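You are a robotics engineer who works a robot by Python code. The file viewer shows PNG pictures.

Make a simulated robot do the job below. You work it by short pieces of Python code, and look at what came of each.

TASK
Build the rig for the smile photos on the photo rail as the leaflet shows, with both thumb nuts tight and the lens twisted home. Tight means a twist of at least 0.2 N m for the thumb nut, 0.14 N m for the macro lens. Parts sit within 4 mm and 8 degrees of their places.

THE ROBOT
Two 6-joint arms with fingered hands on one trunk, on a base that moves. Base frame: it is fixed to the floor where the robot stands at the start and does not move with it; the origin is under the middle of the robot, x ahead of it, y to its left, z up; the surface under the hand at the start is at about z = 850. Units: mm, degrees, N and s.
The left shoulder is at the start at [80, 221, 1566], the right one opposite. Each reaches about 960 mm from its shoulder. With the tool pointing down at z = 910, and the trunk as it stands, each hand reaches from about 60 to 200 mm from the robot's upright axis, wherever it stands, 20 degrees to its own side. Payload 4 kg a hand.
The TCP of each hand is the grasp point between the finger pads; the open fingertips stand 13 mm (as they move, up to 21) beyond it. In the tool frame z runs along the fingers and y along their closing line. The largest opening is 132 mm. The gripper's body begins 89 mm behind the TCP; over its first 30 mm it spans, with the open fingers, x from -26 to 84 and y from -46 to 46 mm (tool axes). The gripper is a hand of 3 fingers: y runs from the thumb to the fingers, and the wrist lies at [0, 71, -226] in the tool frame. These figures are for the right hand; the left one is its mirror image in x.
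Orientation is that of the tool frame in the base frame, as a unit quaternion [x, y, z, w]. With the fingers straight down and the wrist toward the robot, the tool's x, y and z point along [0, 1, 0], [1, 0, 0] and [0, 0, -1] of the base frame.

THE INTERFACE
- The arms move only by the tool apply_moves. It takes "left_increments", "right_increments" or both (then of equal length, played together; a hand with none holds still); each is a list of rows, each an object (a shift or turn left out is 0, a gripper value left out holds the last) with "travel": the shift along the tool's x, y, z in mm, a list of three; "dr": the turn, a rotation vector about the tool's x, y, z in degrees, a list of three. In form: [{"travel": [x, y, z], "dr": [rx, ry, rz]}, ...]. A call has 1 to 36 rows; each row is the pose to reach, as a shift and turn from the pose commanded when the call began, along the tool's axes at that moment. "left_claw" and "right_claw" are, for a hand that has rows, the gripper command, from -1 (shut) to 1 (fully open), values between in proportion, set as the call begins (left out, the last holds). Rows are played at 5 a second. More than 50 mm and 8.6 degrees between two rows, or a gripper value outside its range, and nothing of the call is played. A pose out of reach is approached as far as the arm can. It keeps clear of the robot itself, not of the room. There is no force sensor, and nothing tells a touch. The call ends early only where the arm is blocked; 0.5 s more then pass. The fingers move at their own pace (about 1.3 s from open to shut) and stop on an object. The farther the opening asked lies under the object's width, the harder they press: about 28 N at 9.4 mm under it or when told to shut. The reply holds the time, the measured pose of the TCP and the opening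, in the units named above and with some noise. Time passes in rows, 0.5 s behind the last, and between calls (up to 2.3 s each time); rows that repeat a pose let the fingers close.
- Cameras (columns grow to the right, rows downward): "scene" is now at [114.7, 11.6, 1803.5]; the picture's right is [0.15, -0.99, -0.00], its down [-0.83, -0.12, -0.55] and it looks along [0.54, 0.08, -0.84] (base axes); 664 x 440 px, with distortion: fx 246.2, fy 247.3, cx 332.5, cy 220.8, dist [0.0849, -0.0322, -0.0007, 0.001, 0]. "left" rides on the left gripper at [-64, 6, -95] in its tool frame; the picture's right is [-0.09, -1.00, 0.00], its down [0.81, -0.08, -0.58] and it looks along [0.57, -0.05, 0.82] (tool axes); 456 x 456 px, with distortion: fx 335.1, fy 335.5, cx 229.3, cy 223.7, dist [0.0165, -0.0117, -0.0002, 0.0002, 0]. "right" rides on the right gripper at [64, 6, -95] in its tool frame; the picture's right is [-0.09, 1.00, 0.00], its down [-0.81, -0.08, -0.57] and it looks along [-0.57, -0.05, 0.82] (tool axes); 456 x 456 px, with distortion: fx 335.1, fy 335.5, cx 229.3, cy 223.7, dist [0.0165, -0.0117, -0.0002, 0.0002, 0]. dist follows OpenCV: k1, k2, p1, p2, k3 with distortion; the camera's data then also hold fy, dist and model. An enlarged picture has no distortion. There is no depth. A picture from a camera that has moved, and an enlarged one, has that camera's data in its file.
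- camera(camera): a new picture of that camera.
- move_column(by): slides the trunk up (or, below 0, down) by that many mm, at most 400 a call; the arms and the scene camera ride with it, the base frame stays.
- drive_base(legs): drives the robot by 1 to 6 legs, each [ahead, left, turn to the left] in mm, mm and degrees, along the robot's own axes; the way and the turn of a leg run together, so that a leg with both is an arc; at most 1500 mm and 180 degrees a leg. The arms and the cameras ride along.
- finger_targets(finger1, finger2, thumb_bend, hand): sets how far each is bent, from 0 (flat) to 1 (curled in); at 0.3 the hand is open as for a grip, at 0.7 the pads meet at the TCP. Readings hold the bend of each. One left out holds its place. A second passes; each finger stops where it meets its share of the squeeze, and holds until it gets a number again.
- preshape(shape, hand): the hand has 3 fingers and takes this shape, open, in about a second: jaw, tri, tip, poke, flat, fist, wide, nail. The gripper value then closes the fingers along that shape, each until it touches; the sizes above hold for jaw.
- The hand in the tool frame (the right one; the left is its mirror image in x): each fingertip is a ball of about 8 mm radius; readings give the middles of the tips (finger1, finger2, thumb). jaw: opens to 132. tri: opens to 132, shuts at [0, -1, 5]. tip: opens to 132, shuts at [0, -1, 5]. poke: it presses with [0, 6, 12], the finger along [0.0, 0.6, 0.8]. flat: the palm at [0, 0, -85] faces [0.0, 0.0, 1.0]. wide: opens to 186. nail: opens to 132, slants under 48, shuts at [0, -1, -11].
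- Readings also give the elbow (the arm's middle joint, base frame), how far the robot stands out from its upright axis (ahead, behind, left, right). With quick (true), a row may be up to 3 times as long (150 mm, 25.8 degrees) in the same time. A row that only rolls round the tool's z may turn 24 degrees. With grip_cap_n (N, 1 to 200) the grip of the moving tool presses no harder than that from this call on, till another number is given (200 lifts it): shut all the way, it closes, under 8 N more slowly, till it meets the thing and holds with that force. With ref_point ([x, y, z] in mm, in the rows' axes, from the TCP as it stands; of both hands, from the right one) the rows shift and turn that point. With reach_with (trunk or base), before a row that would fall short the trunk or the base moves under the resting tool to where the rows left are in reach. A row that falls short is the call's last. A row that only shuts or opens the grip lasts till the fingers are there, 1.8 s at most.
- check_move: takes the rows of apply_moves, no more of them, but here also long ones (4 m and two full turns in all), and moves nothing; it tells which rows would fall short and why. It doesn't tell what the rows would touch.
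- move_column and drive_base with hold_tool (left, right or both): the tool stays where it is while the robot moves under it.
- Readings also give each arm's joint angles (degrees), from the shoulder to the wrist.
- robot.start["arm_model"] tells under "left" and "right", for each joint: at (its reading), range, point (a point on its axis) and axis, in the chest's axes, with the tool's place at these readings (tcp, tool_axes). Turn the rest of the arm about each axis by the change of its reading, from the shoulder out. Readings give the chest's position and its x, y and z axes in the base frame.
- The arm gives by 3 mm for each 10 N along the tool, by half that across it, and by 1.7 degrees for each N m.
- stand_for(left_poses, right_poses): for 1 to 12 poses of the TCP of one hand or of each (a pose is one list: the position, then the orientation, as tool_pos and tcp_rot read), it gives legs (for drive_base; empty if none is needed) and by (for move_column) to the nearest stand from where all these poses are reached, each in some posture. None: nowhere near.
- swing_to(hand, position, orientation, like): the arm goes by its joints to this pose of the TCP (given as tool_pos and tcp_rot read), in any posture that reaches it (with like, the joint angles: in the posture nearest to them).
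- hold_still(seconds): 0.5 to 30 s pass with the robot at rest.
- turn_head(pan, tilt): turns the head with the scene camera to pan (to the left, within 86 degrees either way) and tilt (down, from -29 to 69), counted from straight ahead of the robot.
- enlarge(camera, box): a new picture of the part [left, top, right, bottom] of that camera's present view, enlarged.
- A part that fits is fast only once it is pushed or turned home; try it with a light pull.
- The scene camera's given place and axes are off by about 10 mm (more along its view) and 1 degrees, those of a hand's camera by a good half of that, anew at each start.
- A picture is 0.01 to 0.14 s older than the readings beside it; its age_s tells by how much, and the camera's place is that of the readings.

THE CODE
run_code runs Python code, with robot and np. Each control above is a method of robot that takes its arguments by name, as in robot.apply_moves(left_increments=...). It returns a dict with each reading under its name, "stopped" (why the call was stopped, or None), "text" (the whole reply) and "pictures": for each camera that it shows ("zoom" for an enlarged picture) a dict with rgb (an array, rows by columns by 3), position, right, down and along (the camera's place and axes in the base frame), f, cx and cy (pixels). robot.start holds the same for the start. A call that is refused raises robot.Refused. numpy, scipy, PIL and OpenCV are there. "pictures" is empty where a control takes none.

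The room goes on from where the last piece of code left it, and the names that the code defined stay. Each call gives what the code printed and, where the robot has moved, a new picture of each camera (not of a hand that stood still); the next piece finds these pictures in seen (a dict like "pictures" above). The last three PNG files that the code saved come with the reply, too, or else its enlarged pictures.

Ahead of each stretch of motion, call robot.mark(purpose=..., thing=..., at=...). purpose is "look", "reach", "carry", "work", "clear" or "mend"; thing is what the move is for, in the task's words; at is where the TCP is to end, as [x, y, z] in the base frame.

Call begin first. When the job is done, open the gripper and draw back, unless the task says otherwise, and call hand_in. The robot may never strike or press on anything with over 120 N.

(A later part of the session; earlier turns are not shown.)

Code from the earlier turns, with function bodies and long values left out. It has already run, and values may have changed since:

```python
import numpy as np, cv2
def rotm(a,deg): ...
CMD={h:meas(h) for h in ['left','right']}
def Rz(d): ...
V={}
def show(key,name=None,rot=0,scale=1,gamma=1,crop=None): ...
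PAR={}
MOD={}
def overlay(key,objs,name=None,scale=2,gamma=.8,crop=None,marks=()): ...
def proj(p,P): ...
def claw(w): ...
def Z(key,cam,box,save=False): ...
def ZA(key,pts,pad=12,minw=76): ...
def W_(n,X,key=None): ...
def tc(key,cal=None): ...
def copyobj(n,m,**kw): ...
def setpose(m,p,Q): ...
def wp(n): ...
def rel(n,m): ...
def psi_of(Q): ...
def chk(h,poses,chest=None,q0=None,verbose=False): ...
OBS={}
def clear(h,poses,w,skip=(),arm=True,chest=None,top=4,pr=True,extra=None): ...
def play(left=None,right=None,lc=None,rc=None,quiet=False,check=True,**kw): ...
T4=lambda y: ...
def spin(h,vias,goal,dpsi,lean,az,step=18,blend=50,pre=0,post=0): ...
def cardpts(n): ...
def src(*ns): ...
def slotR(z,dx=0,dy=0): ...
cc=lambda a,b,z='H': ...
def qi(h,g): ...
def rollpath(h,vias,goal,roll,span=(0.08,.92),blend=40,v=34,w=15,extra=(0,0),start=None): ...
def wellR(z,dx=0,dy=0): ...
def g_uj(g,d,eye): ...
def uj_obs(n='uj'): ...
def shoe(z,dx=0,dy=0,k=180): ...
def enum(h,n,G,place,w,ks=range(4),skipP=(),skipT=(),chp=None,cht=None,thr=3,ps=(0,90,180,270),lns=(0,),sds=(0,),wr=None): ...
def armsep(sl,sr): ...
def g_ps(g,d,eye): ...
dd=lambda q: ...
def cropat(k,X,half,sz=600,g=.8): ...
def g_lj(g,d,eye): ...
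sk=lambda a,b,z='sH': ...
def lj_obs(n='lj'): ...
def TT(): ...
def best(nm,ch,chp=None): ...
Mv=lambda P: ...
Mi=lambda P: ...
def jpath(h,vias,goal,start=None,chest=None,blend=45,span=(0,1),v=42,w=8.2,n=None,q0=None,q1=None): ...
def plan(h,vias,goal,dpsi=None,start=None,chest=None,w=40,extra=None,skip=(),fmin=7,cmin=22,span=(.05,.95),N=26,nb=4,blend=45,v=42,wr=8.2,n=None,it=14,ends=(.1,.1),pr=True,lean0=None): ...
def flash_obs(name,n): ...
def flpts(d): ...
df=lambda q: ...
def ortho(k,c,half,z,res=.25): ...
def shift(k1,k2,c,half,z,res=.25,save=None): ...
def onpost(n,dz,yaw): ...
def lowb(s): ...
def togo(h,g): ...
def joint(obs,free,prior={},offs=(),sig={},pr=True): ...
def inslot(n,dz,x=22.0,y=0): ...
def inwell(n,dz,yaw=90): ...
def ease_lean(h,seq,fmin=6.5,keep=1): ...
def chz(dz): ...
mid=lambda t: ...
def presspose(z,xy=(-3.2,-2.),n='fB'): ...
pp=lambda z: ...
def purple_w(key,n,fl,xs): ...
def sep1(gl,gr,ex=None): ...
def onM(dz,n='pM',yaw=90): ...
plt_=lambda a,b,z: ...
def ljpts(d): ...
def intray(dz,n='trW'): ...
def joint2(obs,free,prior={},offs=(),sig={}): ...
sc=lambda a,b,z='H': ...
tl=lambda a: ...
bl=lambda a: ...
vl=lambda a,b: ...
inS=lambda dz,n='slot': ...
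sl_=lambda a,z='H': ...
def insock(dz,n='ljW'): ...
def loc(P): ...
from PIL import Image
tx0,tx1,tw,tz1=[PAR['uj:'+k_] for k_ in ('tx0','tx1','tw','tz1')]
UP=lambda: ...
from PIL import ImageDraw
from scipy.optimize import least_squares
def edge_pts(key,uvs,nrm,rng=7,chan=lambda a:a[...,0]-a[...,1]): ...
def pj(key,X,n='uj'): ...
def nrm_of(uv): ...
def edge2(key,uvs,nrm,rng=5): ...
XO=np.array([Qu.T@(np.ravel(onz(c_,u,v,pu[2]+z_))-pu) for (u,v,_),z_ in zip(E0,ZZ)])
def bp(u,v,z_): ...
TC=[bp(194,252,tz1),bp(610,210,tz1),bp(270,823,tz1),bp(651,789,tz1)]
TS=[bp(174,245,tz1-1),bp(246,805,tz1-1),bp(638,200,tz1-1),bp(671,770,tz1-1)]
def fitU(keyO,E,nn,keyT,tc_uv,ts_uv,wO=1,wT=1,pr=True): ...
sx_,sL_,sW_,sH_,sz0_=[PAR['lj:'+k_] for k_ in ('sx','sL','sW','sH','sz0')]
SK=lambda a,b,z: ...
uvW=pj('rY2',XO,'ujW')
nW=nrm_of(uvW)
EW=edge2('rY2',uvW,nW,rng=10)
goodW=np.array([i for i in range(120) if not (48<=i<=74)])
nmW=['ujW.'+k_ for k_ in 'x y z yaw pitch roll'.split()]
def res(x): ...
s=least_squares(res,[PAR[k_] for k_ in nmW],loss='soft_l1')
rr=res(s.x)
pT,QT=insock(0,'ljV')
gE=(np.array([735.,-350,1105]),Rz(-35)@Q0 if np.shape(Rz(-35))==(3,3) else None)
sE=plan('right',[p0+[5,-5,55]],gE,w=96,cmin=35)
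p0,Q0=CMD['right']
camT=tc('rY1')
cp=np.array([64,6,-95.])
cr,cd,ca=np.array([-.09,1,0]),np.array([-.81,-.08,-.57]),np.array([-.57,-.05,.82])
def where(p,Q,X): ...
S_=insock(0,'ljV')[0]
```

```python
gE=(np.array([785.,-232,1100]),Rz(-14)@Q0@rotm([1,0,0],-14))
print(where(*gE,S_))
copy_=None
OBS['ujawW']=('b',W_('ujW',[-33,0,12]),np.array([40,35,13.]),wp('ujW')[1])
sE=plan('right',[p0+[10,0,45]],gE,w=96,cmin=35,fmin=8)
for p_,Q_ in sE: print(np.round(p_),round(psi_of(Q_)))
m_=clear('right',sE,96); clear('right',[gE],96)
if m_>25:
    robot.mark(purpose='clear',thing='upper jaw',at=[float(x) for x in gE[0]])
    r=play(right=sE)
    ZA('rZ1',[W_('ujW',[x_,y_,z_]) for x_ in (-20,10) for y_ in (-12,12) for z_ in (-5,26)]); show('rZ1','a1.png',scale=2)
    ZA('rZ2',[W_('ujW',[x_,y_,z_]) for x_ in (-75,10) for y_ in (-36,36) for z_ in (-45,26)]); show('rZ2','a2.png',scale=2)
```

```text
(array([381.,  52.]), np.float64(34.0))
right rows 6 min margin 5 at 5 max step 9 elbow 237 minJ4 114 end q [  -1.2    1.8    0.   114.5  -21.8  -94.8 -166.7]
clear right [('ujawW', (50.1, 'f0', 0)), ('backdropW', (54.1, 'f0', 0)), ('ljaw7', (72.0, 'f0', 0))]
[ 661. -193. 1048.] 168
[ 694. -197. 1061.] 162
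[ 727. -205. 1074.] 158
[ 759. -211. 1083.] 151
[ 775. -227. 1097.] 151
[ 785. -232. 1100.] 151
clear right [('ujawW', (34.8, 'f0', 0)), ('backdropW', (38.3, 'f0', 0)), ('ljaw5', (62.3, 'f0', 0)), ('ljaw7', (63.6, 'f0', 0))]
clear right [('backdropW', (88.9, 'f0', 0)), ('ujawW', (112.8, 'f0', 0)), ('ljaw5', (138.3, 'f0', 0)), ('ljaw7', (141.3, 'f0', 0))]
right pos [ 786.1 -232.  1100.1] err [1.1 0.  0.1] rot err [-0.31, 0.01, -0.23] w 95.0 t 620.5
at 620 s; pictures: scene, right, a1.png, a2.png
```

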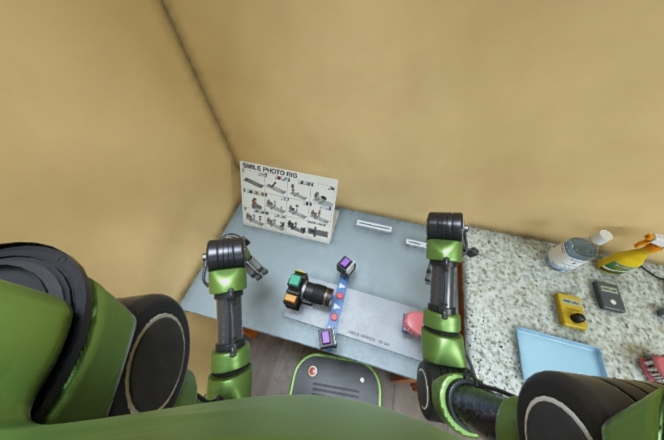

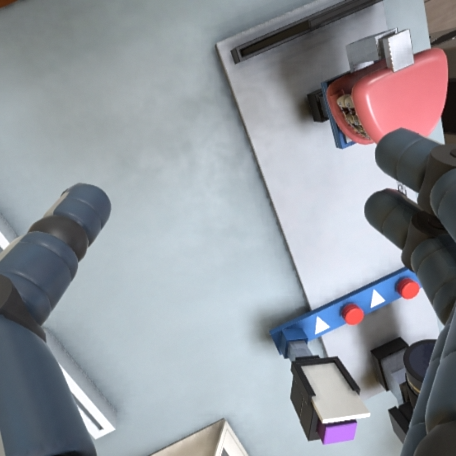

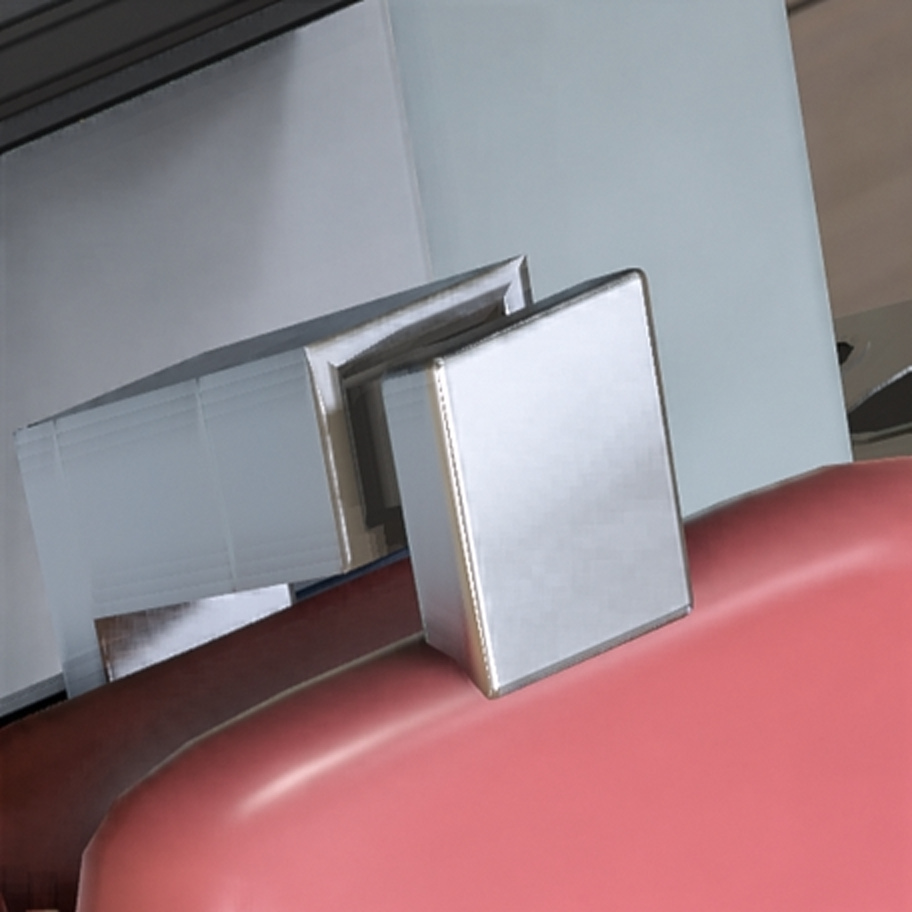

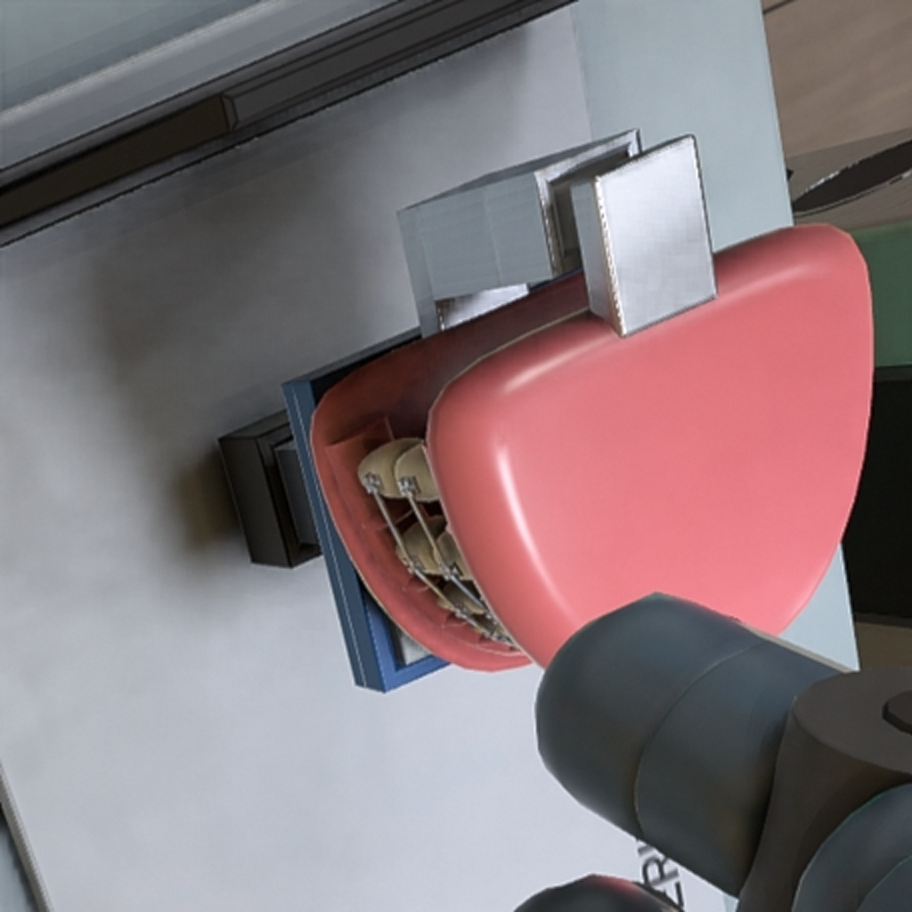

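```python
copyobj('ljV','ljZ')
joint([('ljZ','rZ1',2,[(SK(1,1,sH_),304,348),(SK(1,-1,sH_),525,256),(SK(-1,1,sH_),344,572),(SK(1,1,sz0_),15,432),(SK(1,1,33.35),195,378),(SK(-1,1,33.35),234,590)])],['ljZ.x','ljZ.y'])
c_=tc('rZ1')
for dz_ in (-9,-10,-11,-12,-13,-14):
    setpose('ujW',*insock(dz_,'ljZ'))
    print(dz_,np.round(pj('rZ1',[TC[0],TC[1],TC[2],TC[3],(tx1-.5,tw/2,19.35)],'ujW')*2+.5).tolist())
setpose('ujW',*insock(-12,'ljZ'))
overlay('rZ1',['ujW','ljZ'],'o1.png',scale=2)
ZA('rZ3',[W_('ujW',[x_,y_,z_]) for x_ in (-60,-15) for y_ in (24,34) for z_ in (-14,10)]); show('rZ3','a2.png',scale=2,gamma=.7)
```

```text
ljZ.x=649.94(0.05)  ljZ.y=-178.32(0.05) offs [] 
res [0.9 2.6 1.9 1.4 1.4 2.7]
-9 [[477.0, 353.0], [674.0, 266.0], [532.0, 679.0], [722.0, 594.0], [415.0, 363.0]]
-10 [[467.0, 356.0], [663.0, 269.0], [522.0, 680.0], [711.0, 596.0], [405.0, 365.0]]
-11 [[457.0, 358.0], [652.0, 272.0], [512.0, 681.0], [700.0, 598.0], [396.0, 368.0]]
-12 [[447.0, 361.0], [641.0, 275.0], [502.0, 682.0], [690.0, 599.0], [386.0, 370.0]]
-13 [[437.0, 363.0], [631.0, 278.0], [493.0, 683.0], [679.0, 601.0], [377.0, 373.0]]
-14 [[427.0, 366.0], [620.0, 281.0], [483.0, 684.0], [669.0, 602.0], [368.0, 375.0]]
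at 620 s; pictures: o1.png, a2.png
```

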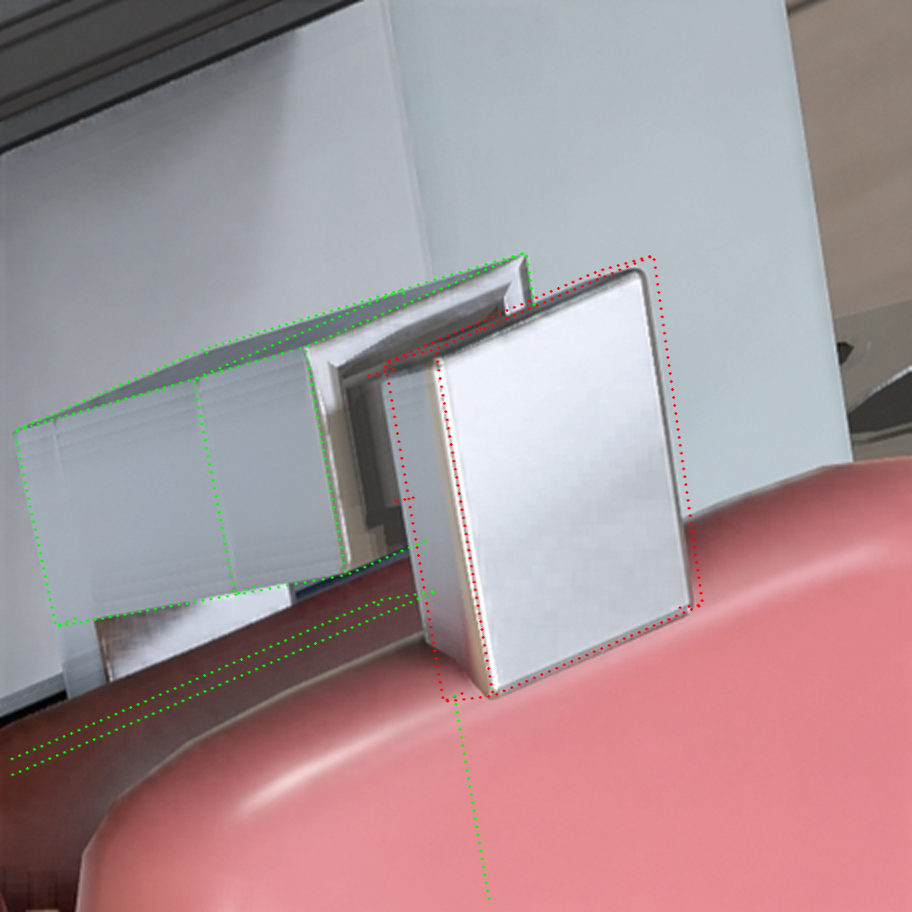

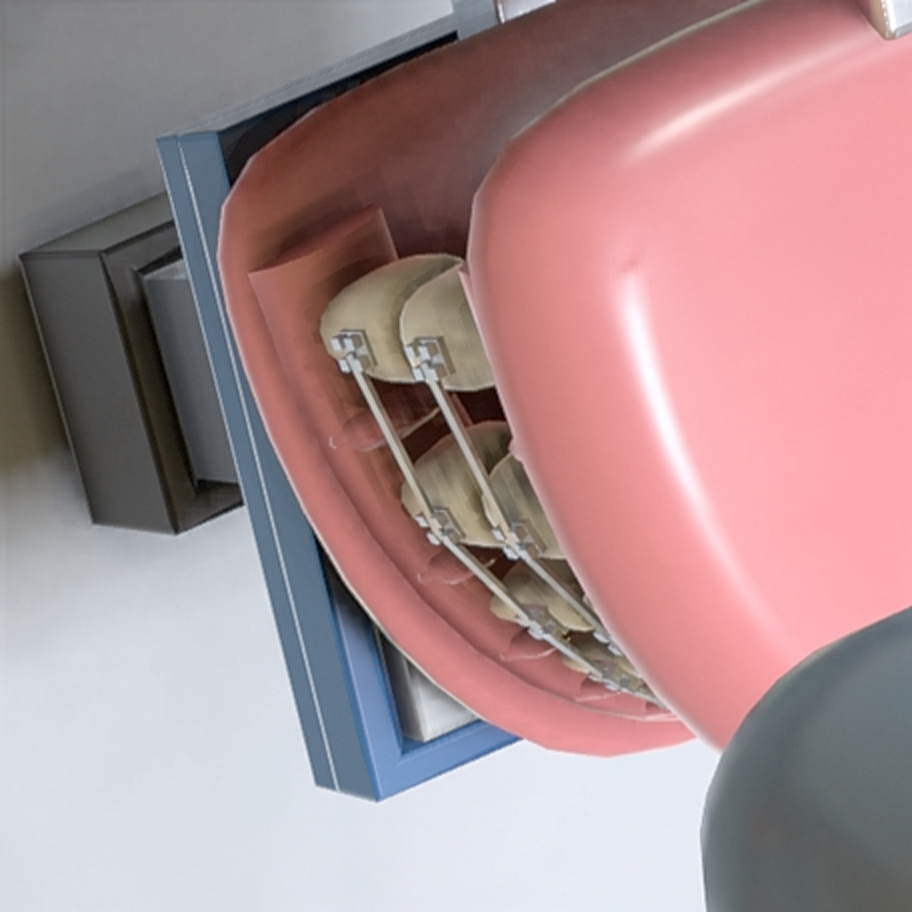

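```python
def zz(cam,box,name,rot=0,size=1000,g=1):
    r=robot.enlarge(camera=cam,box=box); a=r['pictures']['zoom']['rgb']; a=(255*(a/255.)**g).astype(np.uint8)
    im=Image.fromarray(a); im=im.resize((size,int(size*im.height/im.width)),Image.LANCZOS).rotate(rot,expand=False); im.save(name)
zz('scene',[272,245,442,358],'f1.png',size=1300)
zz('left',[200,180,360,340],'f2.png',rot=165)
zz('right',[255,255,455,455],'f3.png')
```

```text
at 620 s; pictures: f1.png, f2.png, f3.png
```

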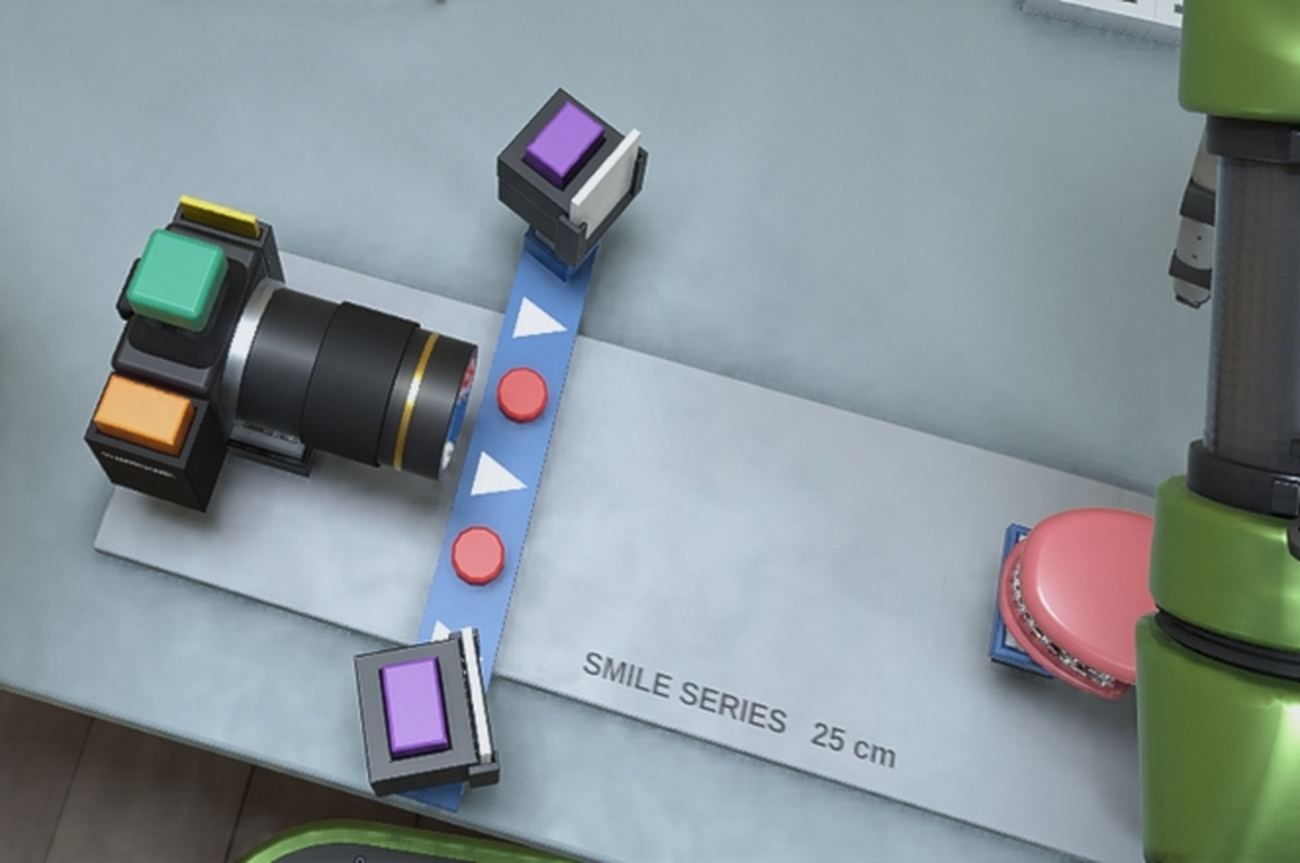

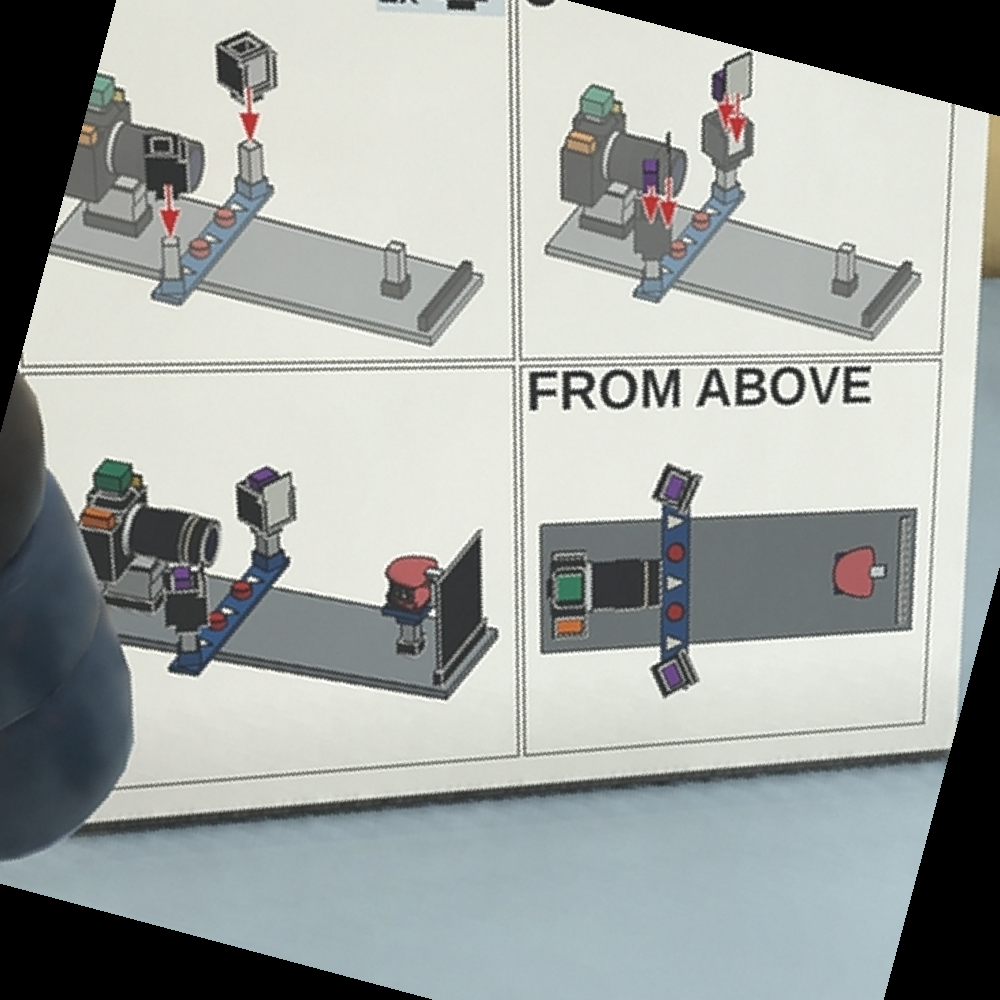

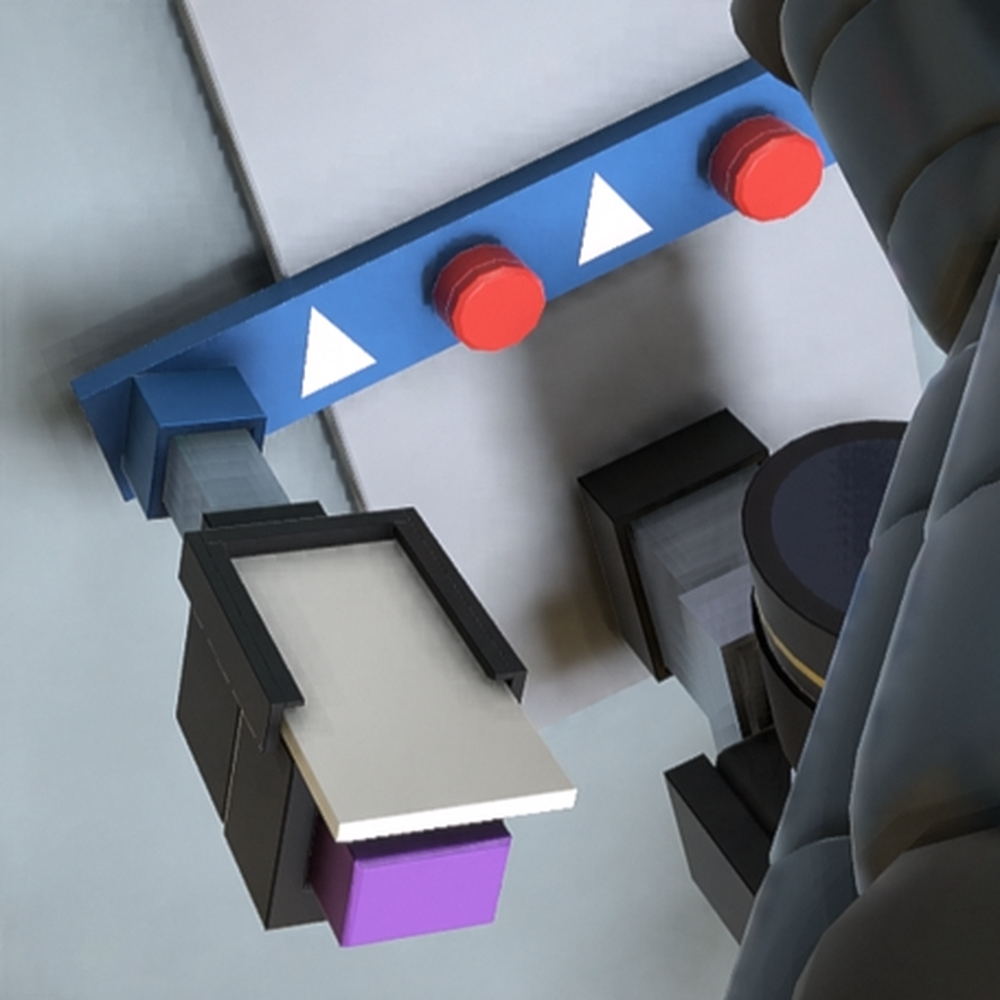

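```python
Z('rB1','right',[215,0,395,180]); 
print([k_ for k_ in MOD if 'bd' in k_.lower() or 'back' in k_.lower()][:20])
im=Image.fromarray((255*(V['rB1']['rgb']/255.)**.6).astype(np.uint8)).resize((1368,1368),Image.LANCZOS); d_=ImageDraw.Draw(im)
_,cB,hB,RB=OBS['backdropW']; c_=tc('rB1')
for a_ in (-1,1):
  for b_ in (-1,1):
    for t_ in np.linspace(-1,1,34):
        u_,v_=np.ravel(proj(c_,cB+RB@(np.array([a_*1.5,b_*70,t_*hB[2]]))))*3+1
        d_.ellipse([u_-2,v_-2,u_+2,v_+2],fill=(255,0,0) if b_>0 else (0,255,0))
im.crop((0,0,1368,700)).save('b1.png')
Z('sB1','scene',[395,285,475,365]); show('sB1','b2.png',scale=2,gamma=.7)
```

```text
['bd', 'bd@s_223', 'bd@r41b', 'bd@s42o', 'bdW']
at 620 s; pictures: b1.png, b2.png
```

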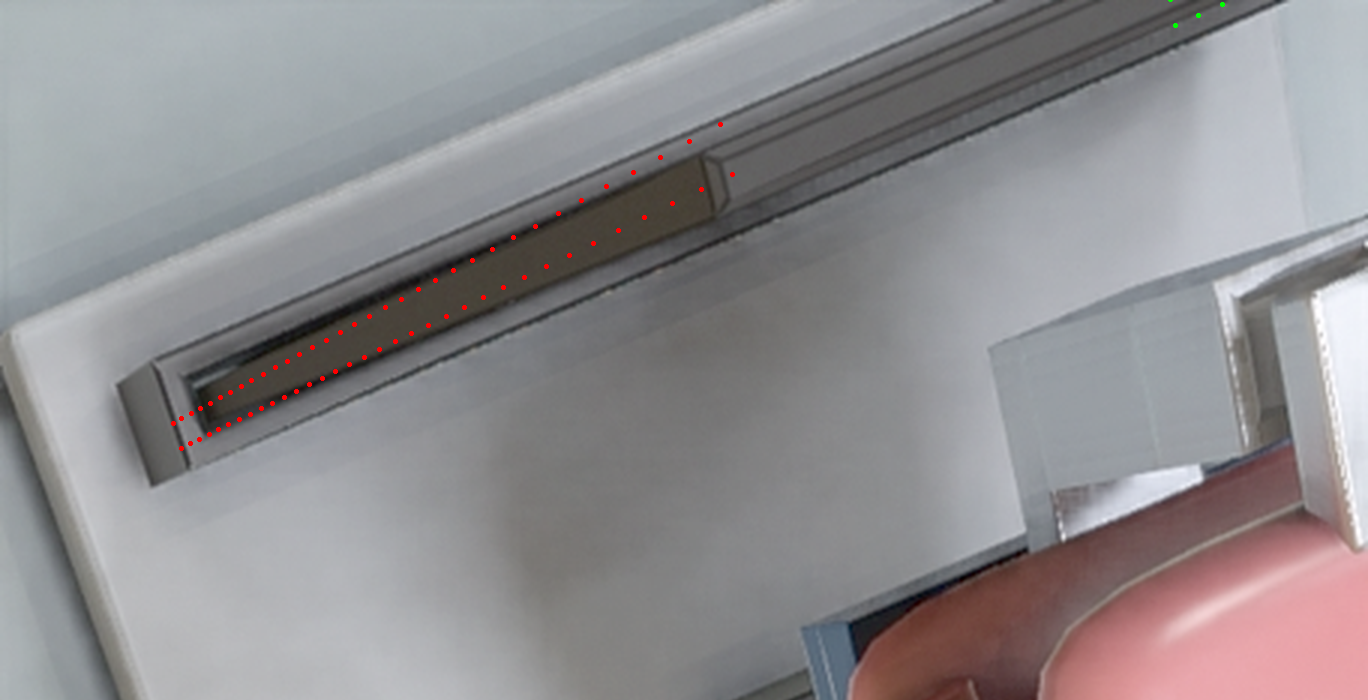

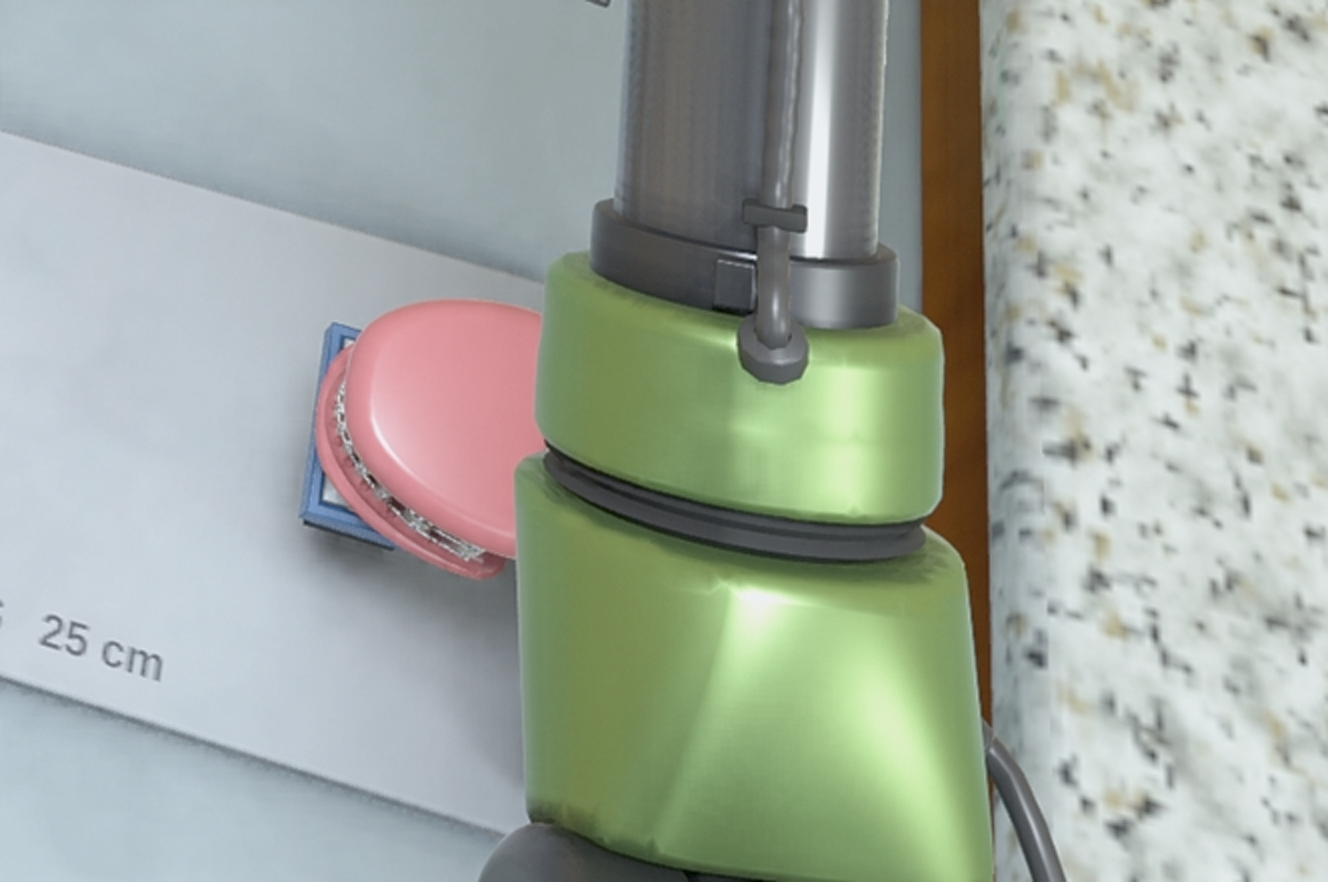

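Request:
hand_in()

```text
Handed in.
```

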